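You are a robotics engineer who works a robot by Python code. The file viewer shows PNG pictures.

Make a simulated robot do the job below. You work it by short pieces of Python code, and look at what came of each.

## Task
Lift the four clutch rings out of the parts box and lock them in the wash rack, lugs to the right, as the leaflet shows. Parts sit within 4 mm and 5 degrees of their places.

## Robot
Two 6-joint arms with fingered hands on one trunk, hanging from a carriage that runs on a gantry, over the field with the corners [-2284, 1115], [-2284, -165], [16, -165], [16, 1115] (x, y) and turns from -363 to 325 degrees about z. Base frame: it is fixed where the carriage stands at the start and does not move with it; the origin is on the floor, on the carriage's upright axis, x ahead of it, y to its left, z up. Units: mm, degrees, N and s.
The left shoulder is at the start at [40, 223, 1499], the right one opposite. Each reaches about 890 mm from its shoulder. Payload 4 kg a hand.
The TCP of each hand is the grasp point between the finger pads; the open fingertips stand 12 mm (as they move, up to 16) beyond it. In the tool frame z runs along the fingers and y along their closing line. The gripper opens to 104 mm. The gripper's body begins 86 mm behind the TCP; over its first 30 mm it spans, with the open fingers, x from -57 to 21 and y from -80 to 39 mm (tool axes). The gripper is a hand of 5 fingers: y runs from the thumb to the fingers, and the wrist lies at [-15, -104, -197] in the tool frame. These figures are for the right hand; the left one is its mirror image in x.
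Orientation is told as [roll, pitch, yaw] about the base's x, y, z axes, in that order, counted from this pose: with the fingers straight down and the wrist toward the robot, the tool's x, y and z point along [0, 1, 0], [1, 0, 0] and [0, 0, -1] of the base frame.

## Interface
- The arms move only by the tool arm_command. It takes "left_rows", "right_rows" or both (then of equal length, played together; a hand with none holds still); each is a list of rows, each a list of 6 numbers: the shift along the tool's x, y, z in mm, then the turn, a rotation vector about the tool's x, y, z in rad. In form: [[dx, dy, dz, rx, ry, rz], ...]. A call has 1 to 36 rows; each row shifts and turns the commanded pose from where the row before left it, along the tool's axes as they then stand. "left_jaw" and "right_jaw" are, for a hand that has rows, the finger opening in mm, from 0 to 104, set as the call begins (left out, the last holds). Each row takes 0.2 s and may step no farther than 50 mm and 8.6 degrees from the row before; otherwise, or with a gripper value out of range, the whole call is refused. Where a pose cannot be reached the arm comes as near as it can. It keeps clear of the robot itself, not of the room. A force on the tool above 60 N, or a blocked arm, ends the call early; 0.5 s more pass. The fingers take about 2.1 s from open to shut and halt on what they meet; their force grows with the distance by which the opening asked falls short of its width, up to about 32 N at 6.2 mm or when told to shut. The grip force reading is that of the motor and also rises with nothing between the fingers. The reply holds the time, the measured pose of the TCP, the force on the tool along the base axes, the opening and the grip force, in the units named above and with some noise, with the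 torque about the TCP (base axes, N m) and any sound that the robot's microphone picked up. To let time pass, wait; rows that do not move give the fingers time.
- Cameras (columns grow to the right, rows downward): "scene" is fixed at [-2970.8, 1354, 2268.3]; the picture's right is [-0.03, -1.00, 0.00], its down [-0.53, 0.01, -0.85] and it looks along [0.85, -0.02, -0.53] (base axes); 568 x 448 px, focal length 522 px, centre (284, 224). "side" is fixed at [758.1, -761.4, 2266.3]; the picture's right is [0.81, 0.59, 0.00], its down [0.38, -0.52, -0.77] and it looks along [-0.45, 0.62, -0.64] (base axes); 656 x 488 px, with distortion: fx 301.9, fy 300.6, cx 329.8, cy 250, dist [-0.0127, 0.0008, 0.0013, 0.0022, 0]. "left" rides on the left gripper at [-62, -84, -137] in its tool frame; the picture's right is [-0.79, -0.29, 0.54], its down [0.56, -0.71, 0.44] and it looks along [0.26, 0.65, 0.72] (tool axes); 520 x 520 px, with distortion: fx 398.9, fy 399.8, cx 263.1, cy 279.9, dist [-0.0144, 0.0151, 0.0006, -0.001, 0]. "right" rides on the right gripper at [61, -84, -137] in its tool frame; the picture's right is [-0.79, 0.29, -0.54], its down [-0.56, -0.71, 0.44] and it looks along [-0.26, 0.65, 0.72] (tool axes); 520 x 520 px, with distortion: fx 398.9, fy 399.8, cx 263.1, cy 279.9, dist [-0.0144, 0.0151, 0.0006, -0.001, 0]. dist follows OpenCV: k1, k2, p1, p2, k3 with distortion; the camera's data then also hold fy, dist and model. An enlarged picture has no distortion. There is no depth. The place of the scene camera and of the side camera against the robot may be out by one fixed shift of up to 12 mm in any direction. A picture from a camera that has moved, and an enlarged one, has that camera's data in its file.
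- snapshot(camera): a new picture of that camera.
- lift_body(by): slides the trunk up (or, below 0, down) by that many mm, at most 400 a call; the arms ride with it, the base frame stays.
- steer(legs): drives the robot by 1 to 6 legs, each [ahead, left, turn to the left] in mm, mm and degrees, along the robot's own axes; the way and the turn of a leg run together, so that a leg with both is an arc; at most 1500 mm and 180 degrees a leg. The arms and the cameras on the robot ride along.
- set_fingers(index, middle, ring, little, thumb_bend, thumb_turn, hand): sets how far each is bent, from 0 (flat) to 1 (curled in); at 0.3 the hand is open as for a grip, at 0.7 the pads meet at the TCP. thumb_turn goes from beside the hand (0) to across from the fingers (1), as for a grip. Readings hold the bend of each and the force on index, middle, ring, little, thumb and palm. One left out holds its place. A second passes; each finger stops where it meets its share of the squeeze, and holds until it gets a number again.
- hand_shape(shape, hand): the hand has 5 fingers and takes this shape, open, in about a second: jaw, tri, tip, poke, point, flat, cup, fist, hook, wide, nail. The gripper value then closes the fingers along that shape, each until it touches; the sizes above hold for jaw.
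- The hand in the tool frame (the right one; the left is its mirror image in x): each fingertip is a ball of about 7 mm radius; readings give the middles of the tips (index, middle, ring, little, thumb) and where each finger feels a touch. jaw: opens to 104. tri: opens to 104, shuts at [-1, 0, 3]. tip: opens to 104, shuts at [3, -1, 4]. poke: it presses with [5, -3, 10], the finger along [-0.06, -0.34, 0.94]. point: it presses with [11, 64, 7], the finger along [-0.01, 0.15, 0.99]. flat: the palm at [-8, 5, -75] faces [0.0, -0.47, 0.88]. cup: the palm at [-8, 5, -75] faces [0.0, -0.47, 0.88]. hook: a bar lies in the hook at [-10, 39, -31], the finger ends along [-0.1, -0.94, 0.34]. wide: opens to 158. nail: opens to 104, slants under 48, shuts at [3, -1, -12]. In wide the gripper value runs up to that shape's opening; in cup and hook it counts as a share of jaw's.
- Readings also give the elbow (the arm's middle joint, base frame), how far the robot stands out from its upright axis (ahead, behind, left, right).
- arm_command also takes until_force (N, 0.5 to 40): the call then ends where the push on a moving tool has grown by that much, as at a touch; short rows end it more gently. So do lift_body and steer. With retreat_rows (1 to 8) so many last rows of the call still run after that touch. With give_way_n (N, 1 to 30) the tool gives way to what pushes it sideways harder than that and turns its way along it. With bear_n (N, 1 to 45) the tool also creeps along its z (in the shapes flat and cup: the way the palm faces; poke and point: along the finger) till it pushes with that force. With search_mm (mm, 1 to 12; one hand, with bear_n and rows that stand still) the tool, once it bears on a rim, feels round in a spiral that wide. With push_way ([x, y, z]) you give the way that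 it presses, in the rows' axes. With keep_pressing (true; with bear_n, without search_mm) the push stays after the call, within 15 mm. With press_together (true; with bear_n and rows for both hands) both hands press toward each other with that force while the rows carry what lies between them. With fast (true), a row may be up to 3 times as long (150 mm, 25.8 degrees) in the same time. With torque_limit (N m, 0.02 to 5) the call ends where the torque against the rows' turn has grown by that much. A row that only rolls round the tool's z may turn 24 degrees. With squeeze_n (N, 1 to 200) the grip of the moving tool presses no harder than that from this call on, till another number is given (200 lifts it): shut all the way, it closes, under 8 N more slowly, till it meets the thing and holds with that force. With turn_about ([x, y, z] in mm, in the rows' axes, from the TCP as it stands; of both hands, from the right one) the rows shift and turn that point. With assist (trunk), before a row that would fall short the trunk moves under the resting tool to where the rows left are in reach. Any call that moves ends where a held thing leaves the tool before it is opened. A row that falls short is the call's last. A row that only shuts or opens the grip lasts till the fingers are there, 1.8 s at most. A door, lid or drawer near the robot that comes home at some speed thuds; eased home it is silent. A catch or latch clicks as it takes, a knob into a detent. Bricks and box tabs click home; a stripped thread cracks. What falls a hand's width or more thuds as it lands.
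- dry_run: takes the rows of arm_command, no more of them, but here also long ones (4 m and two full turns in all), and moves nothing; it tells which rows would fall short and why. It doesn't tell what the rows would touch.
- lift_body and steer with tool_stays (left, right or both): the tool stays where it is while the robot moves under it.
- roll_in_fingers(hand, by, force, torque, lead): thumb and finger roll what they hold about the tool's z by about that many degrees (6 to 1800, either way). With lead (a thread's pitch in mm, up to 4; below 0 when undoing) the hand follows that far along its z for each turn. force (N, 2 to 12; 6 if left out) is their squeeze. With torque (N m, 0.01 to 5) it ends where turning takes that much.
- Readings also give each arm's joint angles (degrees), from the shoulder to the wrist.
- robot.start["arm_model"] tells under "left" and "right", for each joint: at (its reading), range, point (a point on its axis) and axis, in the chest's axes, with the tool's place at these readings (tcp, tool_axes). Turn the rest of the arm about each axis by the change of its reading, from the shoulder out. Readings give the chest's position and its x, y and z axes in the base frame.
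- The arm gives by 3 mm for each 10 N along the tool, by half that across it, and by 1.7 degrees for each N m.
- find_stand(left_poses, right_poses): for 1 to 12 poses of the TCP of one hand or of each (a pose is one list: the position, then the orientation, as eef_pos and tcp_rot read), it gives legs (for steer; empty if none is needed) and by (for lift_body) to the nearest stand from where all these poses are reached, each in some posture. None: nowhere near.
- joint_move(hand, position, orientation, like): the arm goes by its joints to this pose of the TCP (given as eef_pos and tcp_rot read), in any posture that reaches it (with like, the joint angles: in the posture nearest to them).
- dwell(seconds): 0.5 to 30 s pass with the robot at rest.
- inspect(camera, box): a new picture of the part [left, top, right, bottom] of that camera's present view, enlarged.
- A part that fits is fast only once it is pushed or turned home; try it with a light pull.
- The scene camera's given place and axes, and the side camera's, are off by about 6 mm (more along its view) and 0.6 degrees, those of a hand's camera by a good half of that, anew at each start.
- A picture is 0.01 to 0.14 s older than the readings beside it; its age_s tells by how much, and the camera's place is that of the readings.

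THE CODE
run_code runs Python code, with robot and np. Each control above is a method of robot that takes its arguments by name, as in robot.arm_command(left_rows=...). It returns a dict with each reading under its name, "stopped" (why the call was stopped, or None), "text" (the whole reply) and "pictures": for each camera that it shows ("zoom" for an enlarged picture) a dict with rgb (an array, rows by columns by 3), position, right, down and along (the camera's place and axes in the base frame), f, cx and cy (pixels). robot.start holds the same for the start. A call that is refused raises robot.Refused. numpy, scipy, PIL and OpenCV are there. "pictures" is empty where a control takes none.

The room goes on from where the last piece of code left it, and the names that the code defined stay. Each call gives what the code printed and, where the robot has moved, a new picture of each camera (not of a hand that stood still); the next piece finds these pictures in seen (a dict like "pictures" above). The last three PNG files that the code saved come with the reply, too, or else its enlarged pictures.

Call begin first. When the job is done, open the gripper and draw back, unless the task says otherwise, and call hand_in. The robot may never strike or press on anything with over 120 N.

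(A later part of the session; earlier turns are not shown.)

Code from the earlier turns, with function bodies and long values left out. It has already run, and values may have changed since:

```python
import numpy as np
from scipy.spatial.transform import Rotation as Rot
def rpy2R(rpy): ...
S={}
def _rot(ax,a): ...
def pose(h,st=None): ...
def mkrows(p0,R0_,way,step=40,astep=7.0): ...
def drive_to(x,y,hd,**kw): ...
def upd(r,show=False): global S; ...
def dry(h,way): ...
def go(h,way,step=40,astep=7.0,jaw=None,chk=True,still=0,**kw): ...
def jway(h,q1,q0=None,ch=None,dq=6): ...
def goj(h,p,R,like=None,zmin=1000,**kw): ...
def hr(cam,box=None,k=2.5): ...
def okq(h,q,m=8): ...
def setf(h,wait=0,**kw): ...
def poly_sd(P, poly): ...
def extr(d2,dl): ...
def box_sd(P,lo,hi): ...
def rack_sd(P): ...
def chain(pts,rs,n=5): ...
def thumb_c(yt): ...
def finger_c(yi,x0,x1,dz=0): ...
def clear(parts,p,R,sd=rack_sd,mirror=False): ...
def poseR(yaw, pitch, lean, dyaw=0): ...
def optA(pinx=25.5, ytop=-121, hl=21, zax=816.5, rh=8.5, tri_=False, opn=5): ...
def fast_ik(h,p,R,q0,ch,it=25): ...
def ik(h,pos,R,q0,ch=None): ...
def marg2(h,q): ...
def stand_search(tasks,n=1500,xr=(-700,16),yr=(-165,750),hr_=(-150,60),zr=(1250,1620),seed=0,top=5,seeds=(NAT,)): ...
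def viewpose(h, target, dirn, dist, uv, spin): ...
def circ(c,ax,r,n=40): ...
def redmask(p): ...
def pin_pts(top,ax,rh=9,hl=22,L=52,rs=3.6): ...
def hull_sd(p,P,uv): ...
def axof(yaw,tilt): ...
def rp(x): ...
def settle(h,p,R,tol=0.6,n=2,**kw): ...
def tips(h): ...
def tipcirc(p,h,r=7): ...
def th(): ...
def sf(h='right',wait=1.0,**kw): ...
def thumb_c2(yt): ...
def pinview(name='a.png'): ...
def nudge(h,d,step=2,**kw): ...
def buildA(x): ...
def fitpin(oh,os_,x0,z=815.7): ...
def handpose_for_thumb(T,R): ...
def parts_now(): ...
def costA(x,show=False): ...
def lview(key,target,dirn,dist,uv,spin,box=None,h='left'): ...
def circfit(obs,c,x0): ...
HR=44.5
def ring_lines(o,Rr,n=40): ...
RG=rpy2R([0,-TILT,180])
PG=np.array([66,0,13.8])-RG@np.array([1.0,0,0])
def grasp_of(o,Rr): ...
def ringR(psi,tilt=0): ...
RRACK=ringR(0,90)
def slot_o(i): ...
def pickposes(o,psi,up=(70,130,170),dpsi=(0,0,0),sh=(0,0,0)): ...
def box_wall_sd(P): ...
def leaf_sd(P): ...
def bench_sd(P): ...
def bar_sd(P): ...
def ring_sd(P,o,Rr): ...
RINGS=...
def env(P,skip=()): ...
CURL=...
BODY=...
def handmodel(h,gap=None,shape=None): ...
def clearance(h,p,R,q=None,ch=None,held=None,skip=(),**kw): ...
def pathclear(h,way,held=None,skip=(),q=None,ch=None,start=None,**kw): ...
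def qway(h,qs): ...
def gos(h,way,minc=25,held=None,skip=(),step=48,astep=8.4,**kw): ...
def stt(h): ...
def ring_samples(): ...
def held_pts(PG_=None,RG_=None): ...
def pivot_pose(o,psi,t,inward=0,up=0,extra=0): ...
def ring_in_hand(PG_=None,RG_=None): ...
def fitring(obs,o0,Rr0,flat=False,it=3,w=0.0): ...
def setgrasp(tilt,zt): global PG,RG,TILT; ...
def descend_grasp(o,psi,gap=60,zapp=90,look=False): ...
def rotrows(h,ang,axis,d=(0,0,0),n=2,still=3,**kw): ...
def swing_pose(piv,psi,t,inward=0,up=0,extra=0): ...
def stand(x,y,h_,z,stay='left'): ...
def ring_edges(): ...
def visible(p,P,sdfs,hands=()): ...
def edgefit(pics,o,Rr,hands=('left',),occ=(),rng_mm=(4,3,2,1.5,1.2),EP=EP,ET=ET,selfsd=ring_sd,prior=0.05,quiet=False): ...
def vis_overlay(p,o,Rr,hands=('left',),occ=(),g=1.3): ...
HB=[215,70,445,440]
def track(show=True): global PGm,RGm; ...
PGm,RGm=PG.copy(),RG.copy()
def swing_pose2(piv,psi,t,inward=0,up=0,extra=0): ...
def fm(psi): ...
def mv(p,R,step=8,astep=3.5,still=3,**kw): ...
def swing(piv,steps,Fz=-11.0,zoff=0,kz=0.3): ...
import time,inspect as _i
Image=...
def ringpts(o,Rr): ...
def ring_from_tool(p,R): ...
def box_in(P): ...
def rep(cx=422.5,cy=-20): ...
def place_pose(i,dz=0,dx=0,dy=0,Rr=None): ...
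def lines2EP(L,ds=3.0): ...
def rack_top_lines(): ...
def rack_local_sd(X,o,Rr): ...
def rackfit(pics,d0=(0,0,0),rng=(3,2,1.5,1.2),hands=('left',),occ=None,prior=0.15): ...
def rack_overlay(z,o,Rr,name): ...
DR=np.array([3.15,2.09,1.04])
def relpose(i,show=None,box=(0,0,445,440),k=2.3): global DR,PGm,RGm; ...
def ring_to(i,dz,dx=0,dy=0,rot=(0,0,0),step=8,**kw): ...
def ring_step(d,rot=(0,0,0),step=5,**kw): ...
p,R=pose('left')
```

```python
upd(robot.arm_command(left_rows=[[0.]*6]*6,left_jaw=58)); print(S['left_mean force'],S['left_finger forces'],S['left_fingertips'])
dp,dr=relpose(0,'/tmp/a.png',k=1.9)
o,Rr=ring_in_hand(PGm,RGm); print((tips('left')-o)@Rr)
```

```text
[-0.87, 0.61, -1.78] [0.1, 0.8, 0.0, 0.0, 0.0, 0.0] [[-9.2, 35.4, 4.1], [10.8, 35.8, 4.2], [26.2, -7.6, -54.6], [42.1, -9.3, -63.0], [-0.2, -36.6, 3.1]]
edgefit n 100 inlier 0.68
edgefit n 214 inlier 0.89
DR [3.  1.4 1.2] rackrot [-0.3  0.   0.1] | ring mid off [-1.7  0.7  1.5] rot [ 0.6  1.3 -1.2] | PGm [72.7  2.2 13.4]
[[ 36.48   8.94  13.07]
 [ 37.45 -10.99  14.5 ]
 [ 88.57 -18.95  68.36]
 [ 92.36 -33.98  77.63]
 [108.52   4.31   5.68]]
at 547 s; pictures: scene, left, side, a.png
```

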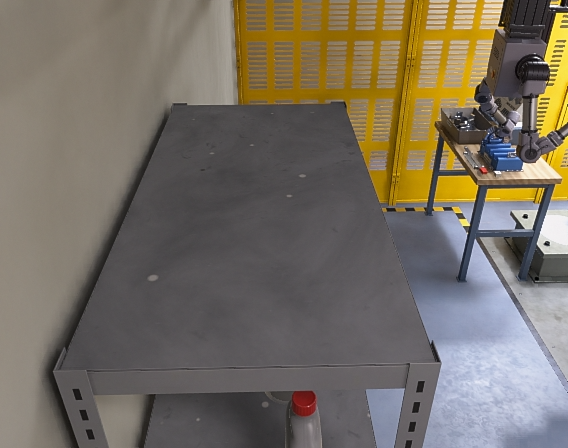

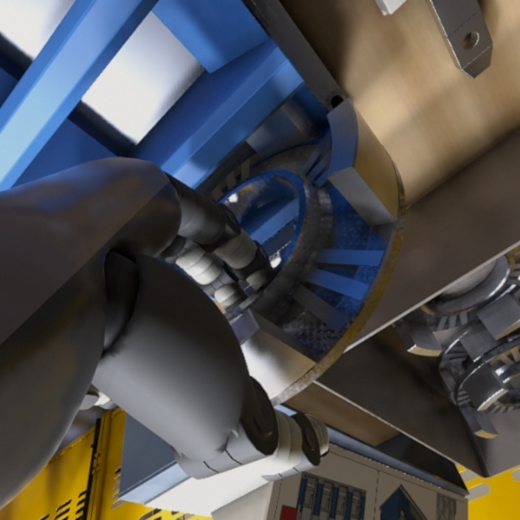

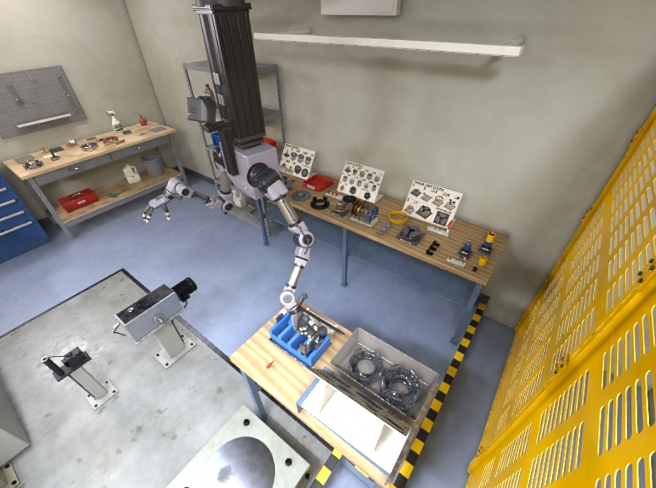

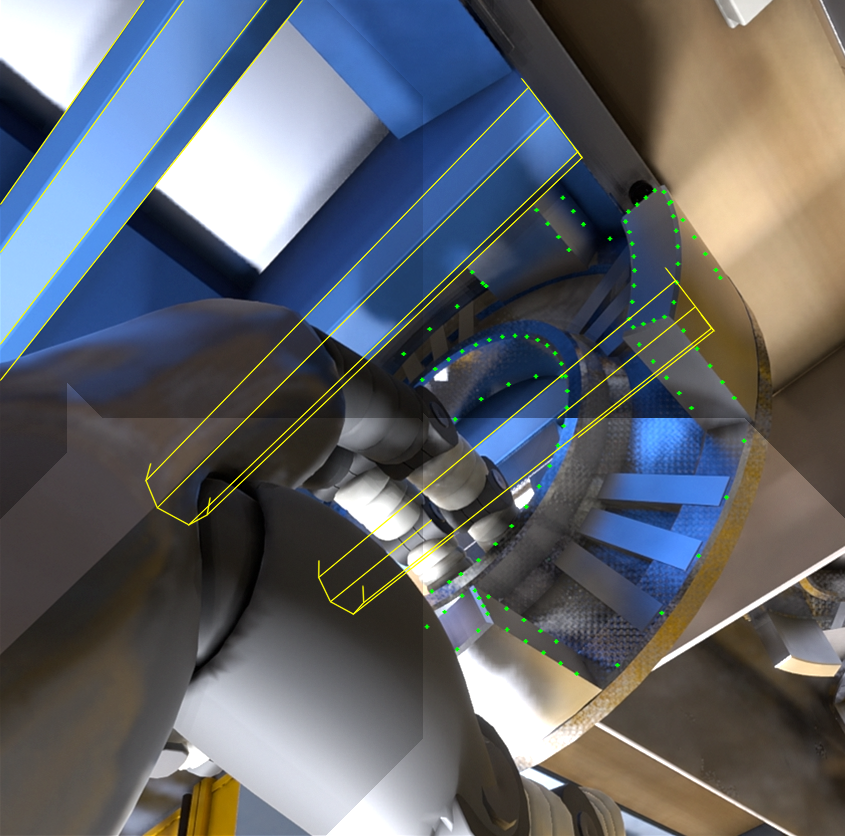

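```python
RINGS['R0']=(slot_o(0)+[1.5,1,1],RRACK.copy())
p,R=pose('left')
go('left',[(p+[0,0,-6],R)],step=3,chk=False,still=1); print(S['left_mean force'] if 'left_mean force' in S else '',S['left_finger forces'])
way=[(p+[-60,0,-4],R),(p+[-85,0,40],R)]
print(pathclear('left',way))
go('left',way,step=10,until_force=5,still=1); print(S['stopped'])
z=hr('left',[100,100,520,520],2.0); o,Rr=edgefit([z],*RINGS['R0'],occ=[lambda X:rack_sd(X-DR)]); print(o-slot_o(0),np.degrees(Rot.from_matrix(Rr@RRACK.T).as_rotvec()))
Image.fromarray(vis_overlay(z,o,Rr,occ=[lambda X:rack_sd(X-DR)])).save('/tmp/a.png')
```

```text
[0.1, 0.1, 0.0, 0.0, 0.4, 0.0]
((4.4, 'R0', [-1.0, -37.0, 3.0], [152.0, -102.0, 971.0]), 35.3, 0.0)
None
edgefit n 146 inlier 0.64
[-2.02  2.56  2.97] [ 1.1  -0.81 -0.59]
at 553 s; pictures: scene, left, side, a.png
```

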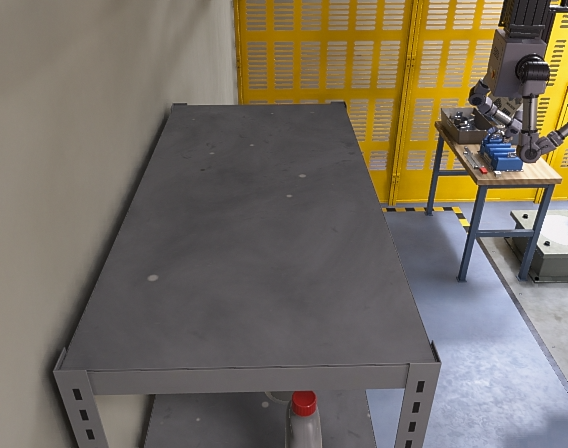

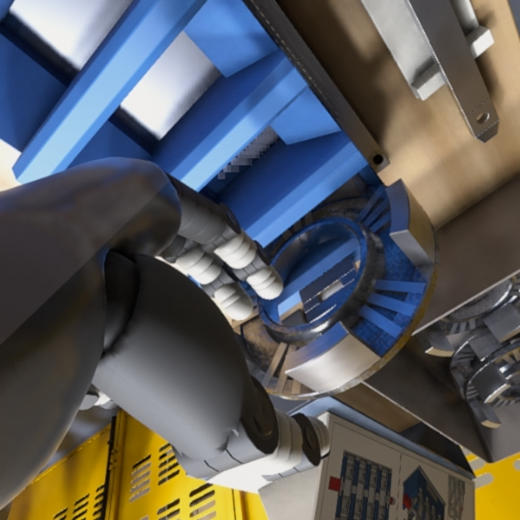

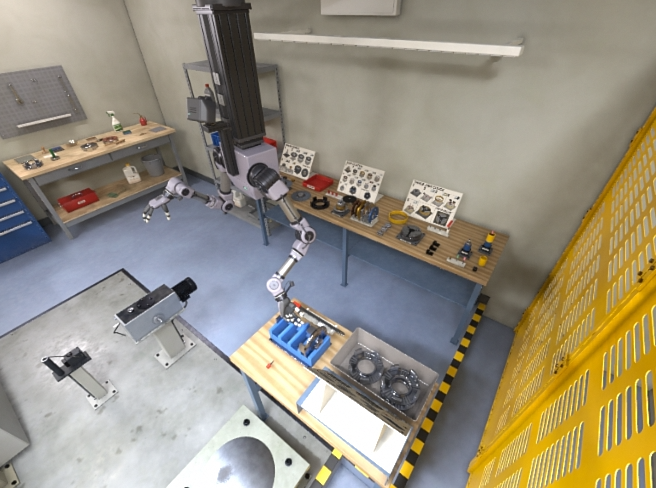

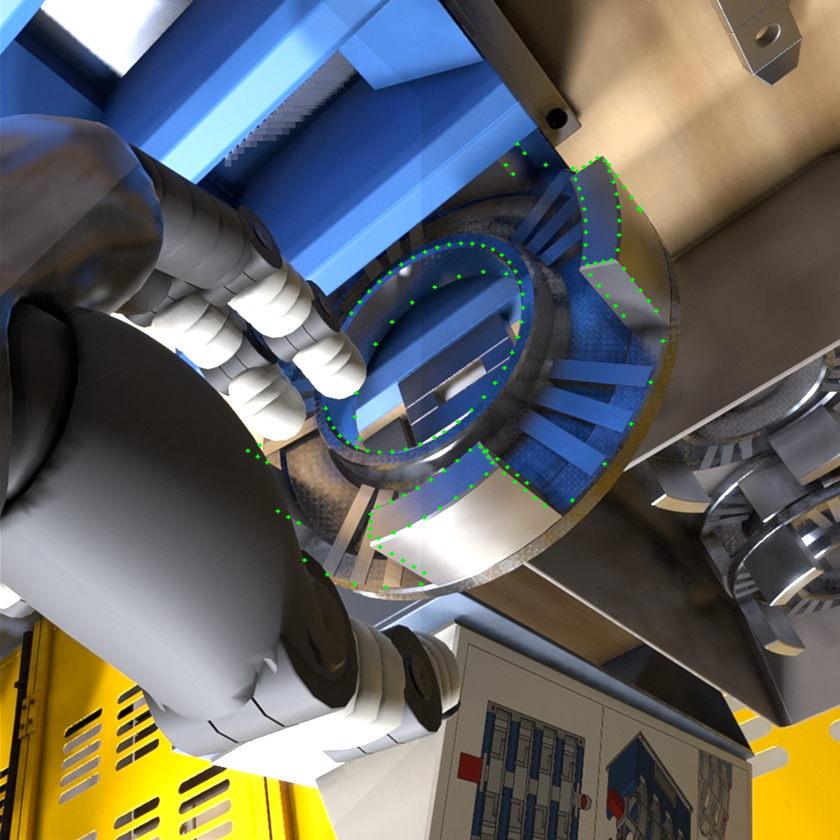

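```python
p,R=pose('left'); gos('left',(p+[-20,0,140],R),minc=10)
def gclear(cx,cy,psi,z0=802.5,gap=56,skip=('Nb',),ups=(0,25,50,80)):
    p,R=grasp_of([cx,cy,z0],ringR(psi))
    return min((clearance('left',p+[0,0,u],R,skip=skip+('bench',),gap=gap,shape='tri') for u in ups),key=lambda a:a[0])
for cx,cy in [(422.5,-20),(405,-20),(405,0),(405,-40),(415,-40),(415,-55),(402,-55)]:
    print((cx,cy),' '.join(f'{psi}:{gclear(cx,cy,psi)[0]:.0f}{gclear(cx,cy,psi)[1][0]}' for psi in (-27,0,9,18,27,36,45,54,63,72,81)))
```

```text
clear ((50.3, 'R0', [-8.0, 36.0, 4.0], [76.0, -101.0, 1038.0]), 23.3, 0.0)
(422.5, -20) -27:-10F 0:-15F 9:-15F 18:-7F 27:0b 36:4F 45:-4b 54:-11b 63:-9b 72:-12b 81:-14b
(405, -20) -27:6F 0:-8F 9:-3F 18:-2b 27:0b 36:8F 45:-4b 54:-11b 63:-9b 72:-12b 81:-14b
(405, 0) -27:4F 0:-4F 9:-1b 18:0b 27:6F 36:-4b 45:-10b 54:-16b 63:-14b 72:-10b 81:-11b
(405, -40) -27:4b 0:-8F 9:-7F 18:1F 27:-2b 36:-1b 45:7b 54:-3b 63:-8b 72:-8b 81:-9b
(415, -40) -27:4b 0:-15F 9:-15F 18:-8F 27:-2b 36:-1b 45:6F 54:-3b 63:-8b 72:-8b 81:-9b
(415, -55) -27:-11b 0:-15F 9:-15F 18:-11F 27:-1F 36:-2b 45:-1b 54:3b 63:-2b 72:-7b 81:-9b
(402, -55) -27:-11b 0:-4F 9:-5F 18:1F 27:4b 36:-2b 45:-1b 54:3b 63:-2b 72:-7b 81:-9b
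at 554 s; pictures: scene, left, side
```

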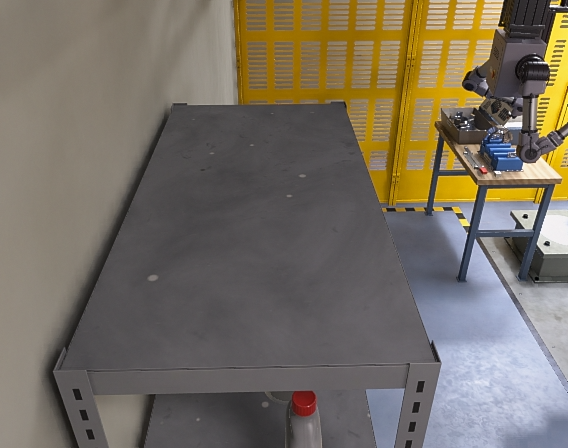

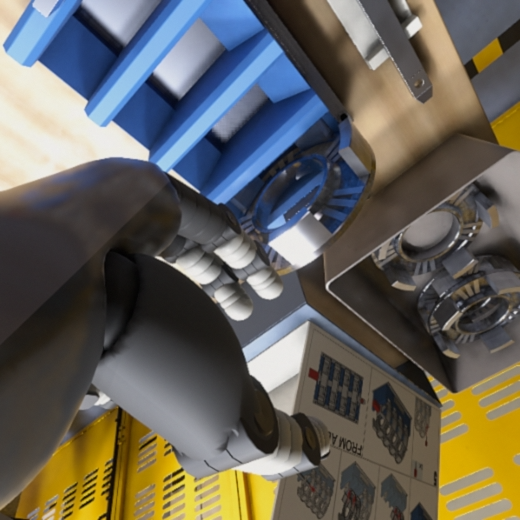

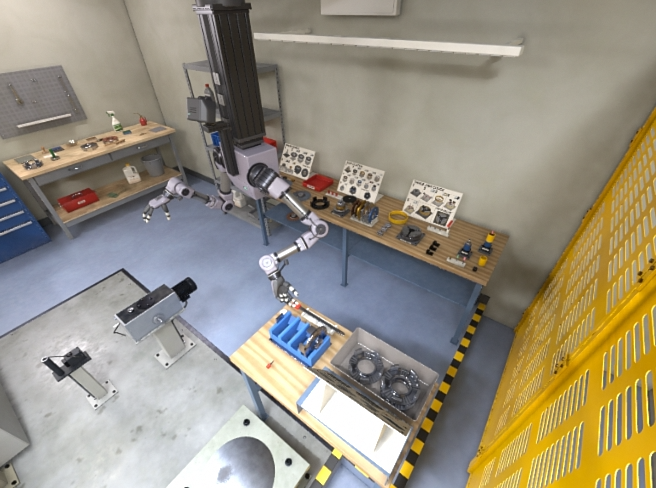

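```python
print(BODY); print(CURL); print(RG.round(2),PG)
def gclear2(cx,cy,psi,tilt=8,zt=12,z0=802.5,gap=56,skip=('Nb',),ups=(0,15,30,50,80),roll=0):
    RG_=_rot([1,0,0],roll)@rpy2R([0,-tilt,180]); PG_=np.array([66,0,zt])-RG_@np.array([1.0,0,0]); Rr=ringR(psi); p,R=np.array([cx,cy,z0])+Rr@PG_,Rr@RG_
    return min((clearance('left',p+[0,0,u],R,skip=skip+('bench',),gap=gap,shape='tri')+(u,) for u in ups),key=lambda a:a[0])
for psi in (-27,9,18,27,36,45): print(psi,gclear2(405,-20,psi),gclear2(422.5,-20,psi))
```

```text
[[ -44.   22.  -82.   10.]
 [ -44.    5.  -83.   10.]
 [ -44.  -17.  -90.   10.]
 [ -44.  -36.  -98.   10.]
 [ -44.  -55. -107.   10.]
 [ -28.   22.  -82.   10.]
 [ -28.    5.  -83.   10.]
 [ -28.  -17.  -90.   10.]
 [ -28.  -36.  -98.   10.]
 [ -28.  -55. -107.   10.]
 [ -12.   22.  -82.   10.]
 [ -12.    5.  -83.   10.]
 [ -12.  -17.  -90.   10.]
 [ -12.  -36.  -98.   10.]
 [ -12.  -55. -107.   10.]
 [   4.   22.  -82.   10.]
 [   4.    5.  -83.   10.]
 [   4.  -17.  -90.   10.]
 [   4.  -36.  -98.   10.]
 [   4.  -55. -107.   10.]
 [  12.   22.  -82.   10.]
 [  12.    5.  -83.   10.]
 [  12.  -17.  -90.   10.]
 [  12.  -36.  -98.   10.]
 [  12.  -55. -107.   10.]
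 [ -40.   20.  -92.   14.]
 [ -40.  -15. -108.   14.]
 [ -40.  -50. -122.   14.]
 [ -15.   20.  -92.   14.]
 [ -15.  -15. -108.   14.]
 [ -15.  -50. -122.   14.]
 [   8.   20.  -92.   14.]
 [   8.  -15. -108.   14.]
 [   8.  -50. -122.   14.]
 [ -15.  -70. -140.   38.]
 [ -15. -104. -197.   62.]
 [  61.  -84. -137.   27.]
 [  30.  -88. -150.   15.]]
[[-26.    -7.   -55.     7.  ]
 [-26.    -5.67 -50.     7.33]
 [-26.    -4.33 -45.     7.67]
 [-26.    -3.   -40.     8.  ]
 [-26.33   5.33 -39.33   8.17]
 [-26.67  13.67 -38.67   8.33]
 [-27.    22.   -38.     8.5 ]
 [-28.    27.5  -58.5    8.75]
 [-29.    33.   -79.     9.  ]
 [-42.   -10.   -62.     7.  ]
 [-42.33  -7.67 -57.33   7.17]
 [-42.67  -5.33 -52.67   7.33]
 [-43.    -3.   -48.     7.5 ]
 [-43.67   4.   -48.     7.67]
 [-44.33  11.   -48.     7.83]
 [-45.    18.   -48.     8.  ]
 [-45.5   22.5  -64.5    8.  ]
 [-46.    27.   -81.     8.  ]]
[[-0.   -0.99 -0.14]
 [-1.    0.    0.  ]
 [ 0.    0.14 -0.99]] [66.  1. 12.]
-27 (6.2, 'Ft', [-8.0, -35.0, -80.0], 0) (-10.2, 'Ft', [-8.0, -35.0, -80.0], 0)
9 (-3.1, 'Ft', [-2.0, -46.0, -53.0], 0) (-15.0, 'Ft', [-2.0, -45.0, -46.0], 0)
18 (-1.9, 'box', [-61.0, -84.0, -137.0], 0) (-7.4, 'Ft', [-2.0, -46.0, -53.0], 0)
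27 (0.3, 'box', [-61.0, -84.0, -137.0], 0) (0.3, 'box', [-61.0, -84.0, -137.0], 0)
36 (7.5, 'Ft', [44.0, -36.0, -98.0], 0) (4.2, 'Ft', [44.0, -36.0, -98.0], 0)
45 (-4.1, 'box', [15.0, -70.0, -140.0], 0) (-4.1, 'box', [15.0, -70.0, -140.0], 0)
at 554 s; pictures: none, as the robot has not moved
```

```python
for tilt in (8,4,0):
  print('tilt',tilt)
  for cx,cy in [(405,-20),(405,-5),(405,-35),(412,-20)]:
    print('  ',(cx,cy),' '.join(f'{psi}:{gclear2(cx,cy,psi,tilt)[0]:.0f}{gclear2(cx,cy,psi,tilt)[1][0]}' for psi in (9,18,24,30,36,42)))
for tilt in (-5,-12,-20):
  print('drag tilt',tilt,[ (cx,cy,psi,gclear2(cx,cy,psi,tilt,zt=13,gap=52)[:2]) for cx,cy,psi in [(422.5,-20,45),(412,-22,55),(405,-25,66),(405,-30,70)]])
```

```text
tilt 8
   (405, -20) 9:-3F 18:-2b 24:-2b 30:4b 36:8F 42:-0b
   (405, -5) 9:1b 18:-2b 24:5b 30:6F 36:-1b 42:-9b
   (405, -35) 9:-6F 18:2F 24:-2b 30:-2b 36:2b 42:7b
   (412, -20) 9:-9F 18:-2b 24:-2b 30:4b 36:5F 42:-0b
tilt 4
   (405, -20) 9:0F 18:5b 24:4b 30:7b 36:13b 42:8b
   (405, -5) 9:5F 18:4b 24:9b 30:12F 36:6b 42:-3b
   (405, -35) 9:-3F 18:6F 24:6b 30:4b 36:6b 42:9b
   (412, -20) 9:-6F 18:4F 24:4b 30:7b 36:10F 42:8b
tilt 0
   (405, -20) 9:3F 18:12b 24:10b 30:12b 36:15b 42:16b
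   (405, -5) 9:8F 18:10b 24:13b 30:18b 36:11b 42:3b
   (405, -35) 9:0F 18:8F 24:13b 30:11b 36:11b 42:12b
   (412, -20) 9:-3F 18:7F 24:10b 30:12b 36:15b 42:16b
drag tilt -5 [(422.5, -20, 45, (18.4, 'Ft')), (412, -22, 55, (13.6, 'box')), (405, -25, 66, (8.7, 'box')), (405, -30, 70, (11.0, 'box'))]
drag tilt -12 [(422.5, -20, 45, (24.8, 'Ft')), (412, -22, 55, (18.4, 'box')), (405, -25, 66, (11.7, 'box')), (405, -30, 70, (14.0, 'box'))]
drag tilt -20 [(422.5, -20, 45, (28.5, 'Ft')), (412, -22, 55, (22.0, 'box')), (405, -25, 66, (15.7, 'box')), (405, -30, 70, (18.2, 'box'))]
at 554 s; pictures: none, as the robot has not moved
```

```python
def mkgrasp(tilt,zt):
    RG_=rpy2R([0,-tilt,180]); return np.array([66,0,zt])-RG_@np.array([1.0,0,0]),RG_
def sw_pose(piv,psi,t,PG_,RG_):
    Rr=ringR(psi,t); o=np.array(piv,float)+Rr[:,0]*88.2; return o+Rr@PG_,Rr@RG_,o,Rr
def eval_swing(seq,PG_,RG_,skip=('Nb',),others=('Ft','Fb')):
    for piv_,psi,t in seq:
        p,R,o,Rr=sw_pose(piv_,psi,t,PG_,RG_); P=ringpts(o,Rr); d=box_in(P)[0].min()
        dF=min([ring_sd(P,*RINGS[k]).min() for k in others if k in RINGS]+[999])
        print(np.round(piv_),psi,t,'tcp',p.round(),'ring-wall %.0f ring-rings %.0f'%(d,dF),'hand',clearance('left',p,R,skip=skip+('bench',),gap=40,shape='tri'))
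PG4,RG4=mkgrasp(4,12)
c=np.array([407,-17,802.5]); pv0=c-ringR(31)[:,0]*88.2; print(pv0)
seqN=[(pv0+[dx,dy,dz],psi,t) for dx,dy,dz,psi,t in [(0,0,0,31,0),(1,1,0,31,8),(6,3,0,31,16),(13,7,0,31,24),(24,12,0,30,33),(36,16,0,29,42),(48,20,0,27,52),(58,23,0,25,62),(66,25,0,23,72),(72,26,0,21,80),(85,28,30,20,86),(110,30,150,20,90)]]
eval_swing(seqN,PG4,RG4)
PGd,RGd=mkgrasp(-10,13)
pd=[(np.array(cc)+ringR(ps)@PGd+[0,0,u],ringR(ps)@RGd) for cc,ps,u in [([422.5,-20,802.5],45,130),([422.5,-20,802.5],45,0),([407,-17,802.5],67,0),([407,-17,802.5],67,110)]]
ps=[sw_pose(*s_,PG4,RG4)[:2] for s_ in seqN]
qs0=np.array([-24.8,16.4,0,109.4,9.4,-88,-53.8])
res=stand_search([('left',pd+[ps[0],ps[4],ps[7],ps[9],ps[-1]])],n=700,xr=(-400,16),yr=(-100,500),hr_=(-130,-40),zr=(1350,1620),seeds=(np.array([0,40,0,90,40,-60,-40]),),top=3)
for m,s_,qs in res: print(round(m,1),s_.round(0),[q.round(0).astype(int).tolist() for q in qs[0]])
```

```text
[331.4  -62.43 802.5 ]
[331. -62. 802.] 31 0 tcp [463.  18. 814.] ring-wall 11 ring-rings 29 hand (9.5, 'box', [-61.0, -84.0, -137.0])
[332. -61. 802.] 31 8 tcp [461.  17. 836.] ring-wall 10 ring-rings 32 hand (37.7, 'Ft', [0.0, -40.0, -16.0])
[337. -59. 802.] 31 16 tcp [461.  16. 857.] ring-wall 10 ring-rings 29 hand (38.9, 'Ft', [-0.0, -40.0, -16.0])
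[344. -55. 802.] 31 24 tcp [460.  15. 876.] ring-wall 11 ring-rings 30 hand (42.8, 'Ft', [0.0, -40.0, -16.0])
[355. -50. 802.] 30 33 tcp [461.  12. 897.] ring-wall 17 ring-rings 35 hand (47.0, 'Ft', [-1.0, -28.0, 3.0])
[367. -46. 802.] 29 42 tcp [460.   6. 915.] ring-wall 23 ring-rings 35 hand (58.3, 'Ft', [-0.0, -28.0, 3.0])
[379. -42. 802.] 27 52 tcp [455.  -3. 931.] ring-wall 29 ring-rings 46 hand (78.1, 'Ft', [-1.0, -28.0, 3.0])
[389. -39. 802.] 25 62 tcp [445. -12. 944.] ring-wall 34 ring-rings 63 hand (71.0, 'box', [-12.0, 30.0, -80.0])
[397. -37. 802.] 23 72 tcp [430. -22. 953.] ring-wall 29 ring-rings 80 hand (53.8, 'box', [-12.0, 30.0, -80.0])
[403. -36. 802.] 21 80 tcp [417. -30. 956.] ring-wall 24 ring-rings 94 hand (38.1, 'box', [-12.0, 30.0, -80.0])
[416. -34. 832.] 20 86 tcp [415. -34. 987.] ring-wall 28 ring-rings 95 hand (54.8, 'box', [-12.0, 30.0, -80.0])
[441. -32. 952.] 20 90 tcp [ 430.  -36. 1107.] ring-wall 79 ring-rings 101 hand (151.0, 'leaflet', [40.0, 20.0, -92.0])
12.7 [ -82.  119.  -75. 1498.] [[-40, 68, 0, 100, 93, -40, -71], [-15, 39, 0, 69, 77, -57, -93], [-27, 38, 0, 82, 70, -40, -64], [-49, 61, 0, 107, 67, -27, -35], [2, 38, 0, 42, 89, -75, -126], [-22, 39, 0, 97, 45, -71, -73], [-14, 16, 0, 100, -5, -90, -77], [-12, 1, 0, 91, -38, -85, -79], [-10, 1, 0, 110, -49, -100, -94]]
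10.4 [  16.  191.  -93. 1570.] [[-50, 49, 0, 102, 70, -28, -54], [-24, 31, 0, 65, 80, -38, -89], [-32, 25, 0, 75, 62, -24, -56], [-50, 35, 0, 102, 40, -24, -21], [-9, 33, 0, 36, 105, -59, -131], [-31, 29, 0, 93, 36, -57, -59], [-20, 10, 0, 92, -8, -83, -57], [-12, -1, 0, 78, -36, -85, -56], [-15, -2, 0, 101, -47, -105, -72]]
8.3 [ -94.  377.  -77. 1385.] [[14, 41, 0, 87, 63, -88, -58], [19, 30, 0, 61, 55, -77, -76], [5, 29, 0, 81, 48, -67, -45], [2, 40, 0, 100, 54, -76, -30], [36, 31, 0, 29, 66, -83, -109], [24, 23, 0, 75, 29, -98, -78], [29, 6, 0, 69, -16, -101, -84], [30, -3, 0, 58, -41, -95, -82], [36, -4, 0, 70, -54, -106, -97]]
at 554 s; pictures: none, as the robot has not moved
```

```python
drive_to(-485,204,-75); drive_to(-82,119,-75); print(pose('left')[0],S['left_joint angles'])
p0,R0_=pd[0]; p0=p0+[0,0,94+20]
way=[(p0,R0_)]
print(pathclear('left',way), dry('left',way))
q=np.array(S['left_joint angles']); p,R=pose('left')
for row in mkrows(p,R,way,60,15):
    p=p+R@np.array(row[:3]); R=R@Rot.from_rotvec(row[3:]).as_matrix(); q,e=ik('left',p,R,q); print(q.round(0),round(e,1))
```

```text
base [-484.4, 200.7, -75.0] [-484.6, 202.1, 1592.4]
base [-83.0, 119.0, -75.1] [-82.5, 118.1, 1592.8]
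[ 538.3   81.9 1159.3] [-34.8, 37.5, 0.0, 115.1, -11.4, -91.8, -62.7]
((147.3, 'box', [-0.0, -37.0, 3.0], [468.0, 27.0, 1059.0]), 8.3, 113.6) left hand would fall short: row 3, 4, 5, 6 (row 3: the arm can't take that pose from this posture; short by 8.0 mm and 5.0 degrees; another posture of the arm reaches the last pose; with assist the robot looks for a place from which the rows are in reach)
[-38.  48.   0. 119.   9. -88. -51.] 0.0
[-48.  67.   0. 121.  30. -69. -34.] 0.0
[-66.  98.   0. 117.  42. -28. -10.] 31.9
[-66. 104.   0. 112.  65.  -6. -25.] 28.8
[-64.  95.   0. 108.  90.  -7. -50.] 44.2
at 558 s; pictures: scene, right, left, side
```

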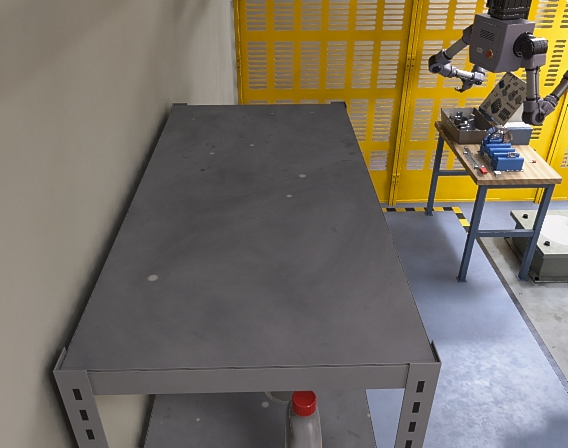

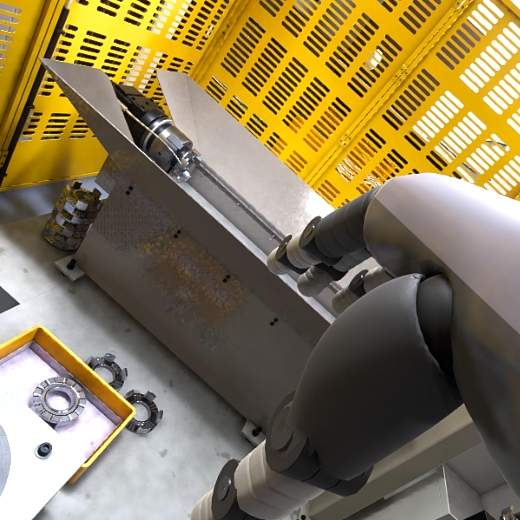

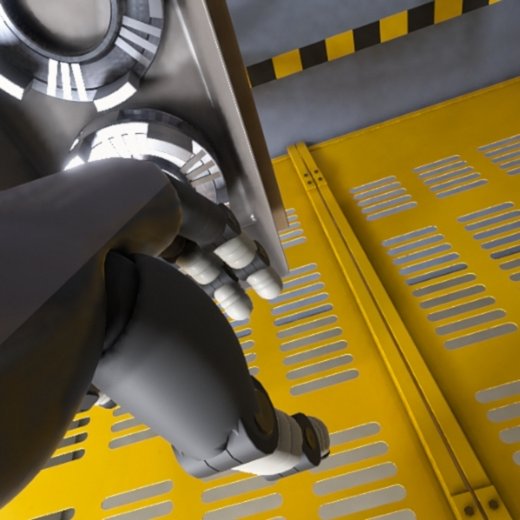

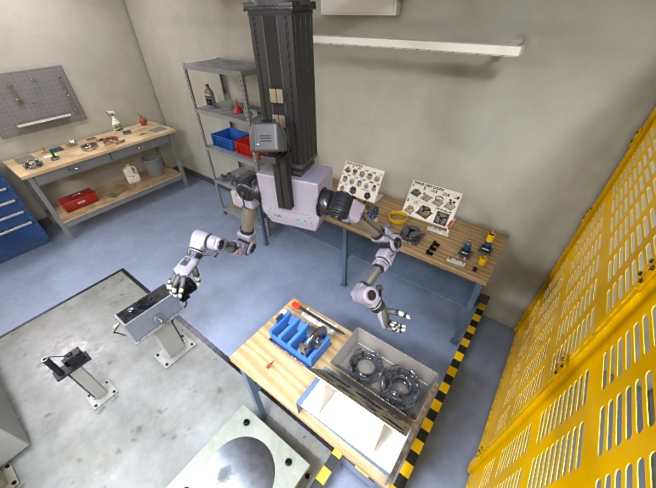

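```python
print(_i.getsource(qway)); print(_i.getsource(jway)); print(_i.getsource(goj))
p0,R0_=pd[0]; p0=p0+[0,0,94]
q1,e=ik('left',p0,R0_,np.array([-40,68,0,100,93,-40,-71.])); print(q1,e)
way=qway('left',q1); print([w[0].round().tolist() for w in way]); print(pathclear('left',way),dry('left',way))
```

```text
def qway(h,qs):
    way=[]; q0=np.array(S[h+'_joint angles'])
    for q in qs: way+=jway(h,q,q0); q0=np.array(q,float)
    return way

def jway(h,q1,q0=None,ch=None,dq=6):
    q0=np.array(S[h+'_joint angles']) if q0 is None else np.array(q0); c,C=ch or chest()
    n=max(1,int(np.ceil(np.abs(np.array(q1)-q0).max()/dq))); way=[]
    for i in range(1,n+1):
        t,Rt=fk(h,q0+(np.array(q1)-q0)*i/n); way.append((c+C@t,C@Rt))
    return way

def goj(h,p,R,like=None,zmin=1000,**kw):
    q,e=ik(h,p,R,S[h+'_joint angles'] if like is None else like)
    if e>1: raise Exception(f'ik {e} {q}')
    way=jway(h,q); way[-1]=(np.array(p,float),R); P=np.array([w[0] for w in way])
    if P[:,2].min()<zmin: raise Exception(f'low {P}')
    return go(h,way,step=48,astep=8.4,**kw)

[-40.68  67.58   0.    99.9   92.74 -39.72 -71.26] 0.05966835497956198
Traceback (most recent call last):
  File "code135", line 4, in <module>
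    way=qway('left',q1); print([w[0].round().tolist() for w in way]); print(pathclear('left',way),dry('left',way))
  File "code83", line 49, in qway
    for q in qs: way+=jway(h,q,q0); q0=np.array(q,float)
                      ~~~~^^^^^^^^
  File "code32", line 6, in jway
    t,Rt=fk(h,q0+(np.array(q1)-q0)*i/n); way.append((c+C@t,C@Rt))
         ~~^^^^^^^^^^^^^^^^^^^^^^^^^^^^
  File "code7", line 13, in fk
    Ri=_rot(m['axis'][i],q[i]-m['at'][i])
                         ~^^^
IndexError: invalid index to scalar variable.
at 558 s; pictures: none, as the robot has not moved
```

```python
way=jway('left',q1); pc=pathclear('left',way); dr_=dry('left',way); print([w[0].round().tolist() for w in way][::3],pc,dr_)
assert pc[0][0]>40 and dr_ is None
go('left',way,step=48,astep=8.4,jaw=52,chk=False); upd(robot.lift_body(by=float(1498-S['chest position'][2]))); upd(robot.dwell(seconds=0.5))
print(pose('left')[0],S['left_joint angles'])
z=hr('left',[120,60,520,460],2.2)
o,Rr=edgefit([z],*RINGS['Nb'],occ=[box_wall_sd],rng_mm=(6,4,3,2,1.5,1.2)); print(o,np.degrees(np.arctan2(Rr[1,0],Rr[0,0])),np.degrees(np.arccos(Rr[2,2])))
Image.fromarray(vis_overlay(z,o,Rr,occ=[box_wall_sd])).save('/tmp/a.png')
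```

```text
[[539.0, 80.0, 1142.0], [532.0, 76.0, 1092.0], [515.0, 74.0, 1056.0], [496.0, 70.0, 1035.0], [479.0, 60.0, 1027.0], [469.0, 43.0, 1032.0]] ((92.8, 'box', [-8.0, 36.0, 4.0], [490.0, 67.0, 1031.0]), 25.3, 0.0) None
[467.3  29.8 946. ] [-41.2, 68.2, 0.0, 100.0, 93.3, -39.2, -71.3]
edgefit n 160 inlier 0.82
[423.98 -18.82 806.01] 79.7001289007552 0.6761705342207022
at 564 s; pictures: scene, right, left, side, a.png
```

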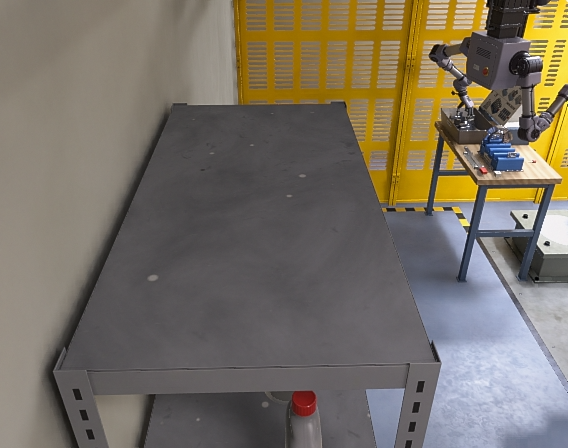

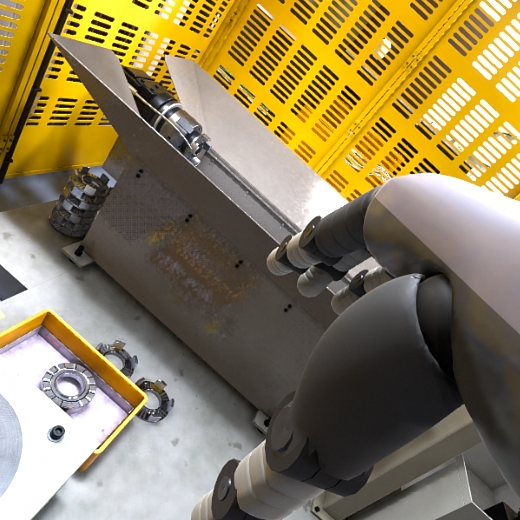

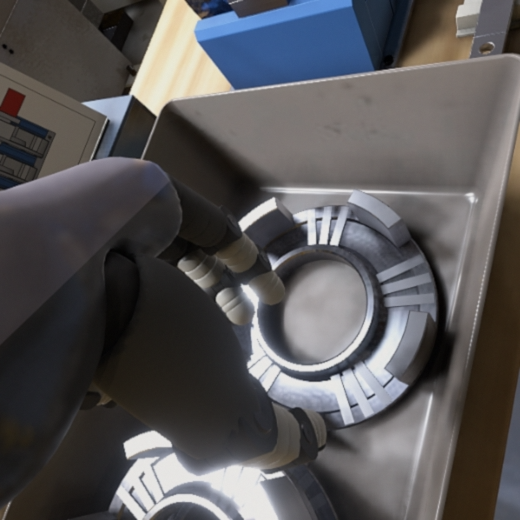

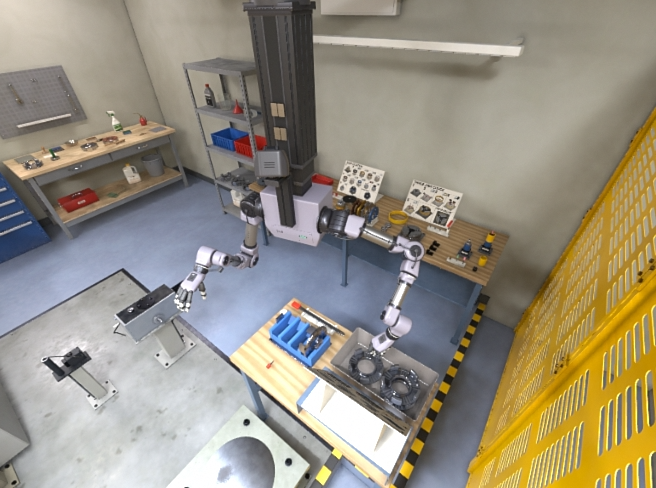

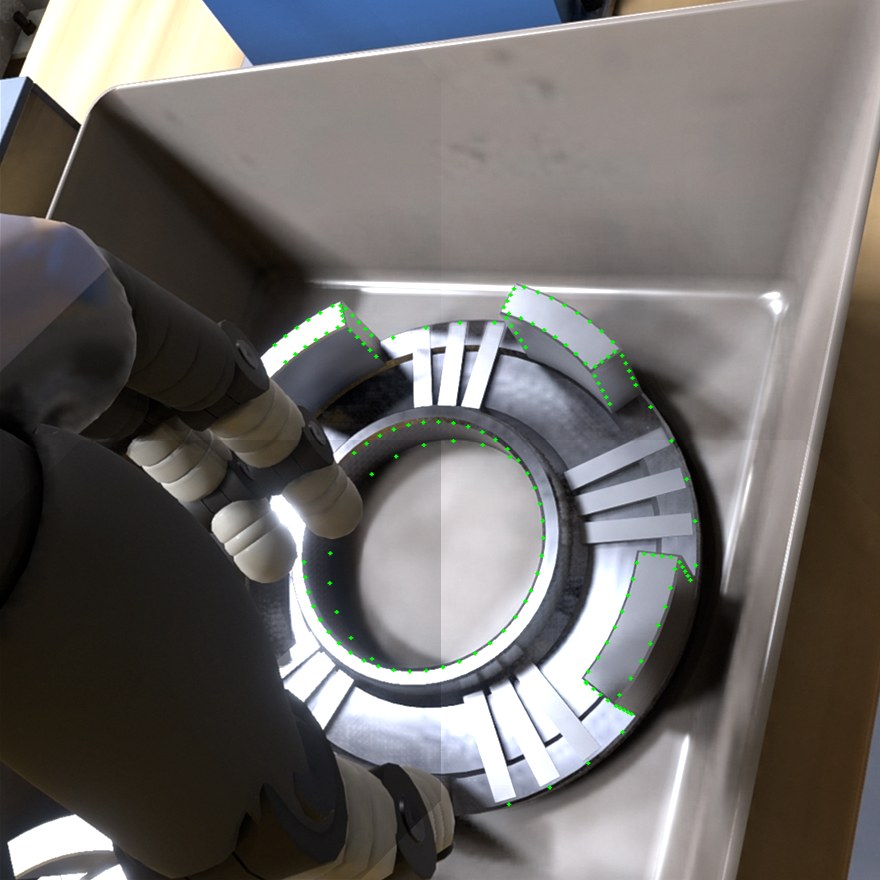

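```python
RINGS['Nb']=(np.array([423.7,-19,803.5]),ringR(79.7))
for cx,cy,ps in [(423.7,-19,43.7),(420,-25,47),(414,-32,54),(408,-38,62),(407,-40,66),(407,-45,70)]:
    print(cx,cy,ps,gclear2(cx,cy,ps,0,zt=11.5,gap=54,z0=803.5),'| lug',[gclear2(cx,cy,ps-36,t_,zt=13,gap=56,z0=803.5)[:2] for t_ in (0,2,4)])
```

```text
423.7 -19 43.7 (12.9, 'Ft', [44.0, -36.0, -98.0], 0) | lug [(-13.0, 'Ft'), (-14.6, 'Ft'), (-14.5, 'Ft')]
420 -25 47 (13.8, 'box', [15.0, -70.0, -140.0], 0) | lug [(-10.2, 'Ft'), (-11.4, 'Ft'), (-12.5, 'Ft')]
414 -32 54 (10.9, 'box', [15.0, -70.0, -140.0], 0) | lug [(0.8, 'Ft'), (-0.5, 'Ft'), (-2.0, 'Ft')]
408 -38 62 (8.1, 'box', [15.0, -70.0, -140.0], 0) | lug [(14.6, 'box'), (11.1, 'box'), (7.5, 'box')]
407 -40 66 (6.8, 'box', [15.0, -70.0, -140.0], 0) | lug [(13.3, 'box'), (9.9, 'box'), (6.5, 'box')]
407 -45 70 (7.0, 'box', [15.0, -70.0, -140.0], 0) | lug [(13.0, 'box'), (9.7, 'box'), (6.3, 'box')]
at 564 s; pictures: none, as the robot has not moved
```

```python
setgrasp(0,14)
p,R=descend_grasp([423.7,-19,803.5],43.7,gap=55,zapp=90)
go('left',(p+[0,0,-7],R),step=1,until_force=3.5,chk=False,still=0); print(S['stopped'],pose('left')[0],S['left_contact_force'],S['left_finger forces']); print(tips('left').round(1))
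z=hr('left',HB,2.0); o,Rr=edgefit([z],*RINGS['Nb'],occ=[box_wall_sd]); print(o,np.degrees(np.arctan2(Rr[1,0],Rr[0,0])),np.degrees(np.arccos(Rr[2,2])))
Image.fromarray(vis_overlay(z,o,Rr,occ=[box_wall_sd])).save('/tmp/a.png')
```

```text
err [ 0.88 -0.62  1.1 ]
STOPPED stopped in row 5 (left hand): the force on the tool changed by as much as was asked; the commanded pose now lies on the row's line, as far along as the tool got
  >> stopped in row 5 (left hand): the force on the tool changed by as much as was asked; the commanded pose now lies on the row's line, as far along as the tool got
stopped in row 5 (left hand): the force on the tool changed by as much as was asked; the commanded pose now lies on the row's line, as far along as the tool got [471.3  27.4 815.4] [0.3, -0.1, 1.2] [0.9, 0.0, 0.0, 0.0, 0.0, 0.0]
[[439.6   9.5 810.6]
 [453.8  -3.8 812.2]
 [493.8  13.7 870.5]
 [506.5   3.1 876.3]
 [496.7  52.8 812.7]]
edgefit n 53 inlier 0.81
[420.34 -22.14 799.82] 80.71051484518871 1.1413119540535335
at 573 s; pictures: scene, left, side, a.png
```

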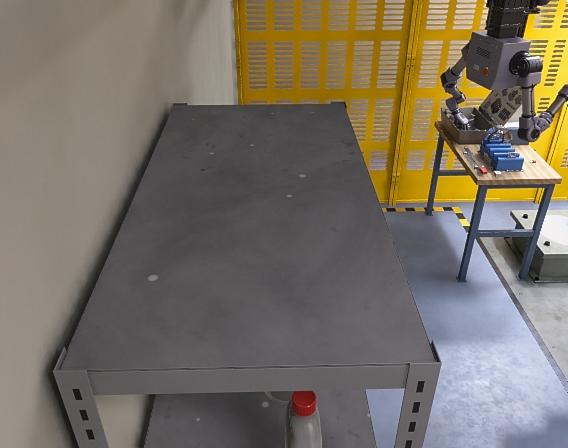

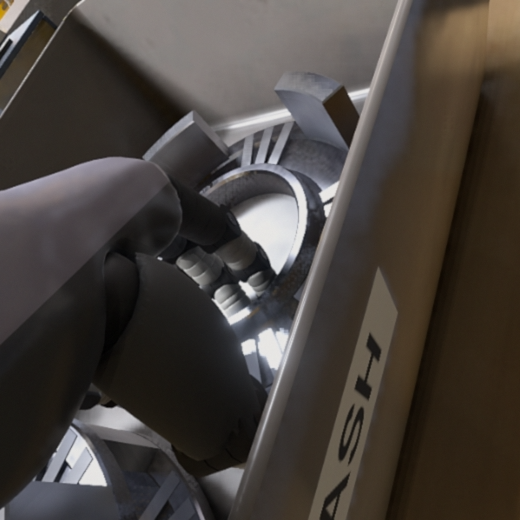

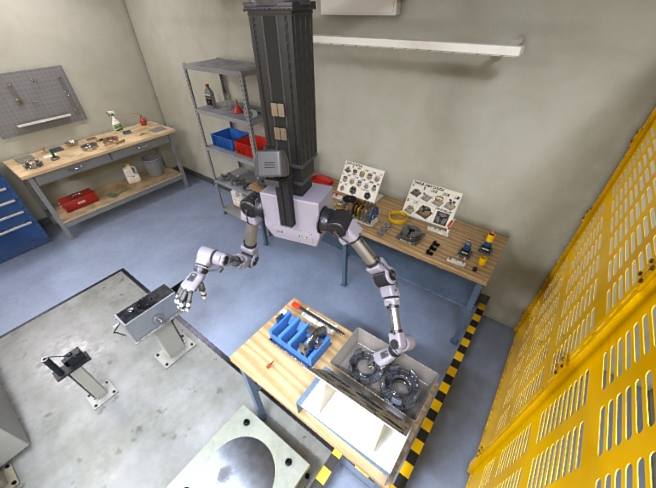

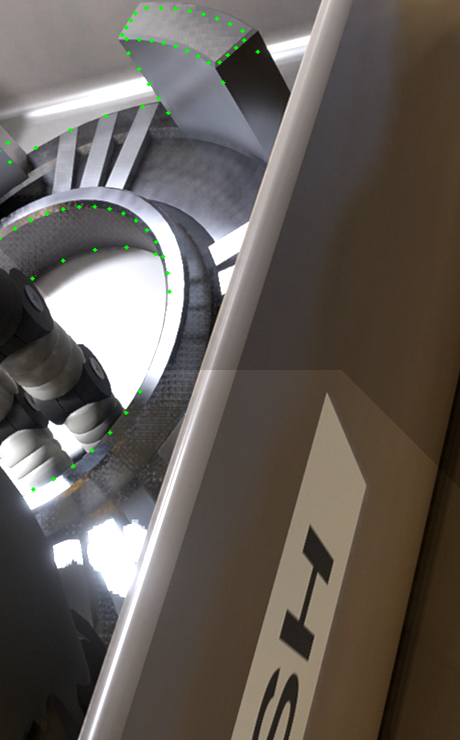

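```python
p,R=pose('left'); go('left',(p+[0,0,0.8],R),step=1,chk=False)
upd(robot.arm_command(left_rows=[[0.]*6]*7,left_jaw=0)); print(S['left_finger forces'],S['left_finger_gap'],S['left_mean force'],tips('left')[[0,1,4]].round(1))
p,R=pose('left'); c0=np.array([423.7,-19,0])
def dragpose(cx,cy,dpsi): 
    Q=_rot([0,0,1],dpsi); return np.array([cx,cy,0])+Q@(p-c0),Q@R
if min(np.array(S['left_finger forces'])[[0,1,4]])>5:
    for cc in [(414,-33,9),(407,-41,19.5)]:
        upd(robot.arm_command(left_rows=mkrows(*pose('left'),[dragpose(*cc)],4,2)+[[0.]*6]*3,until_force=14)); print(S['stopped'],S.get('left_mean force'),S['left_moment'],S['left_finger forces'],pose('left')[0])
        if S['stopped']: break
```

```text
[16.0, 15.1, 0.1, 0.0, 29.5, 0.1] 36.2 [-0.78, -0.69, -0.02] [[446.1  13.8 812.2]
 [457.5  -1.  812.3]
 [492.4  45.  813.2]]
None [3.11, 3.63, 0.15] [0.09, -0.05, -0.15] [13.8, 15.1, 0.1, 0.0, 31.8, 0.0] [456.4  22.9 816.7]
None [2.19, 2.7, 0.18] [0.0, -0.04, -0.25] [14.6, 15.7, 0.0, 0.0, 31.8, 0.0] [436.5  18.1 816.3]
at 580 s; pictures: scene, left, side
```

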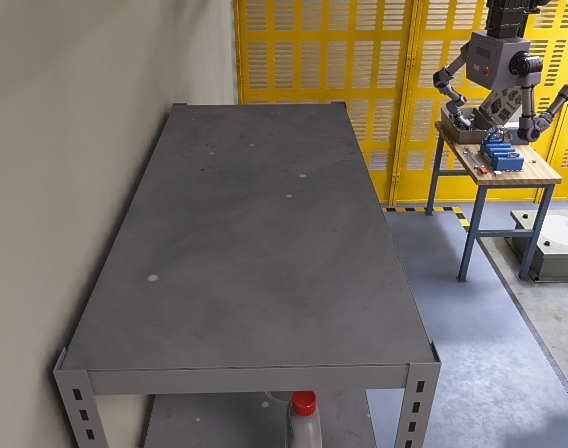

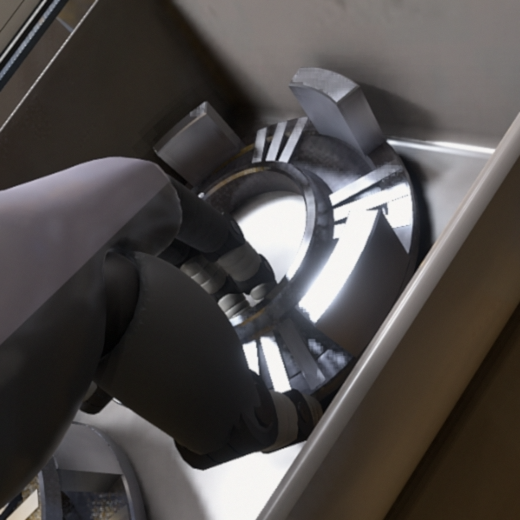

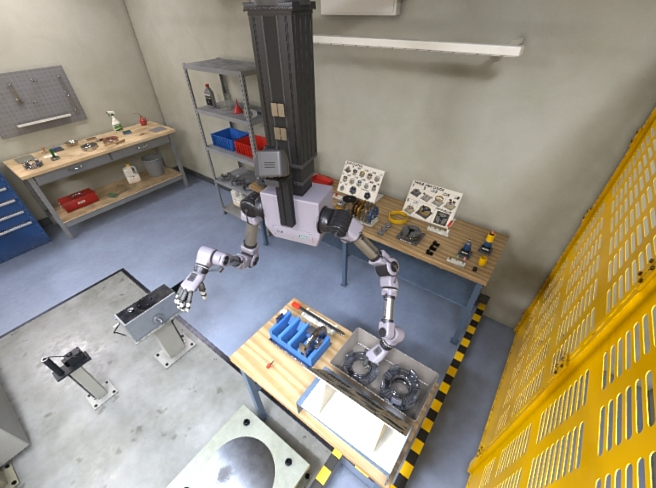

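```python
upd(robot.arm_command(left_rows=[[0.]*6]*4,left_jaw=54))
p,R=pose('left'); go('left',(p+[0,0,70],R),step=12,until_force=6); assert not S['stopped']
setgrasp(2,13); p,R=grasp_of([407,-41,803.6],ringR(26)); RINGS['Nb']=(np.array([407,-41,803.6]),ringR(25))
gos('left',(p+[0,0,80],R),minc=12,step=20,astep=6,still=2)
z=hr('left',[140,60,520,460],2.2)
o,Rr=edgefit([z],*RINGS['Nb'],occ=[box_wall_sd],rng_mm=(8,6,4,3,2,1.5,1.2)); print(o,np.degrees(np.arctan2(Rr[1,0],Rr[0,0])),np.degrees(np.arccos(Rr[2,2])))
Image.fromarray(vis_overlay(z,o,Rr,occ=[box_wall_sd])).save('/tmp/a.png')
```

```text
clear ((26.5, 'Ft', [-0.0, -42.0, -14.0], [466.0, -11.0, 897.0]), 33.3, 0.0)
edgefit n 150 inlier 0.76
[402.05 -38.84 803.81] 23.47026430825761 0.11697803706966188
at 587 s; pictures: scene, left, side, a.png
```

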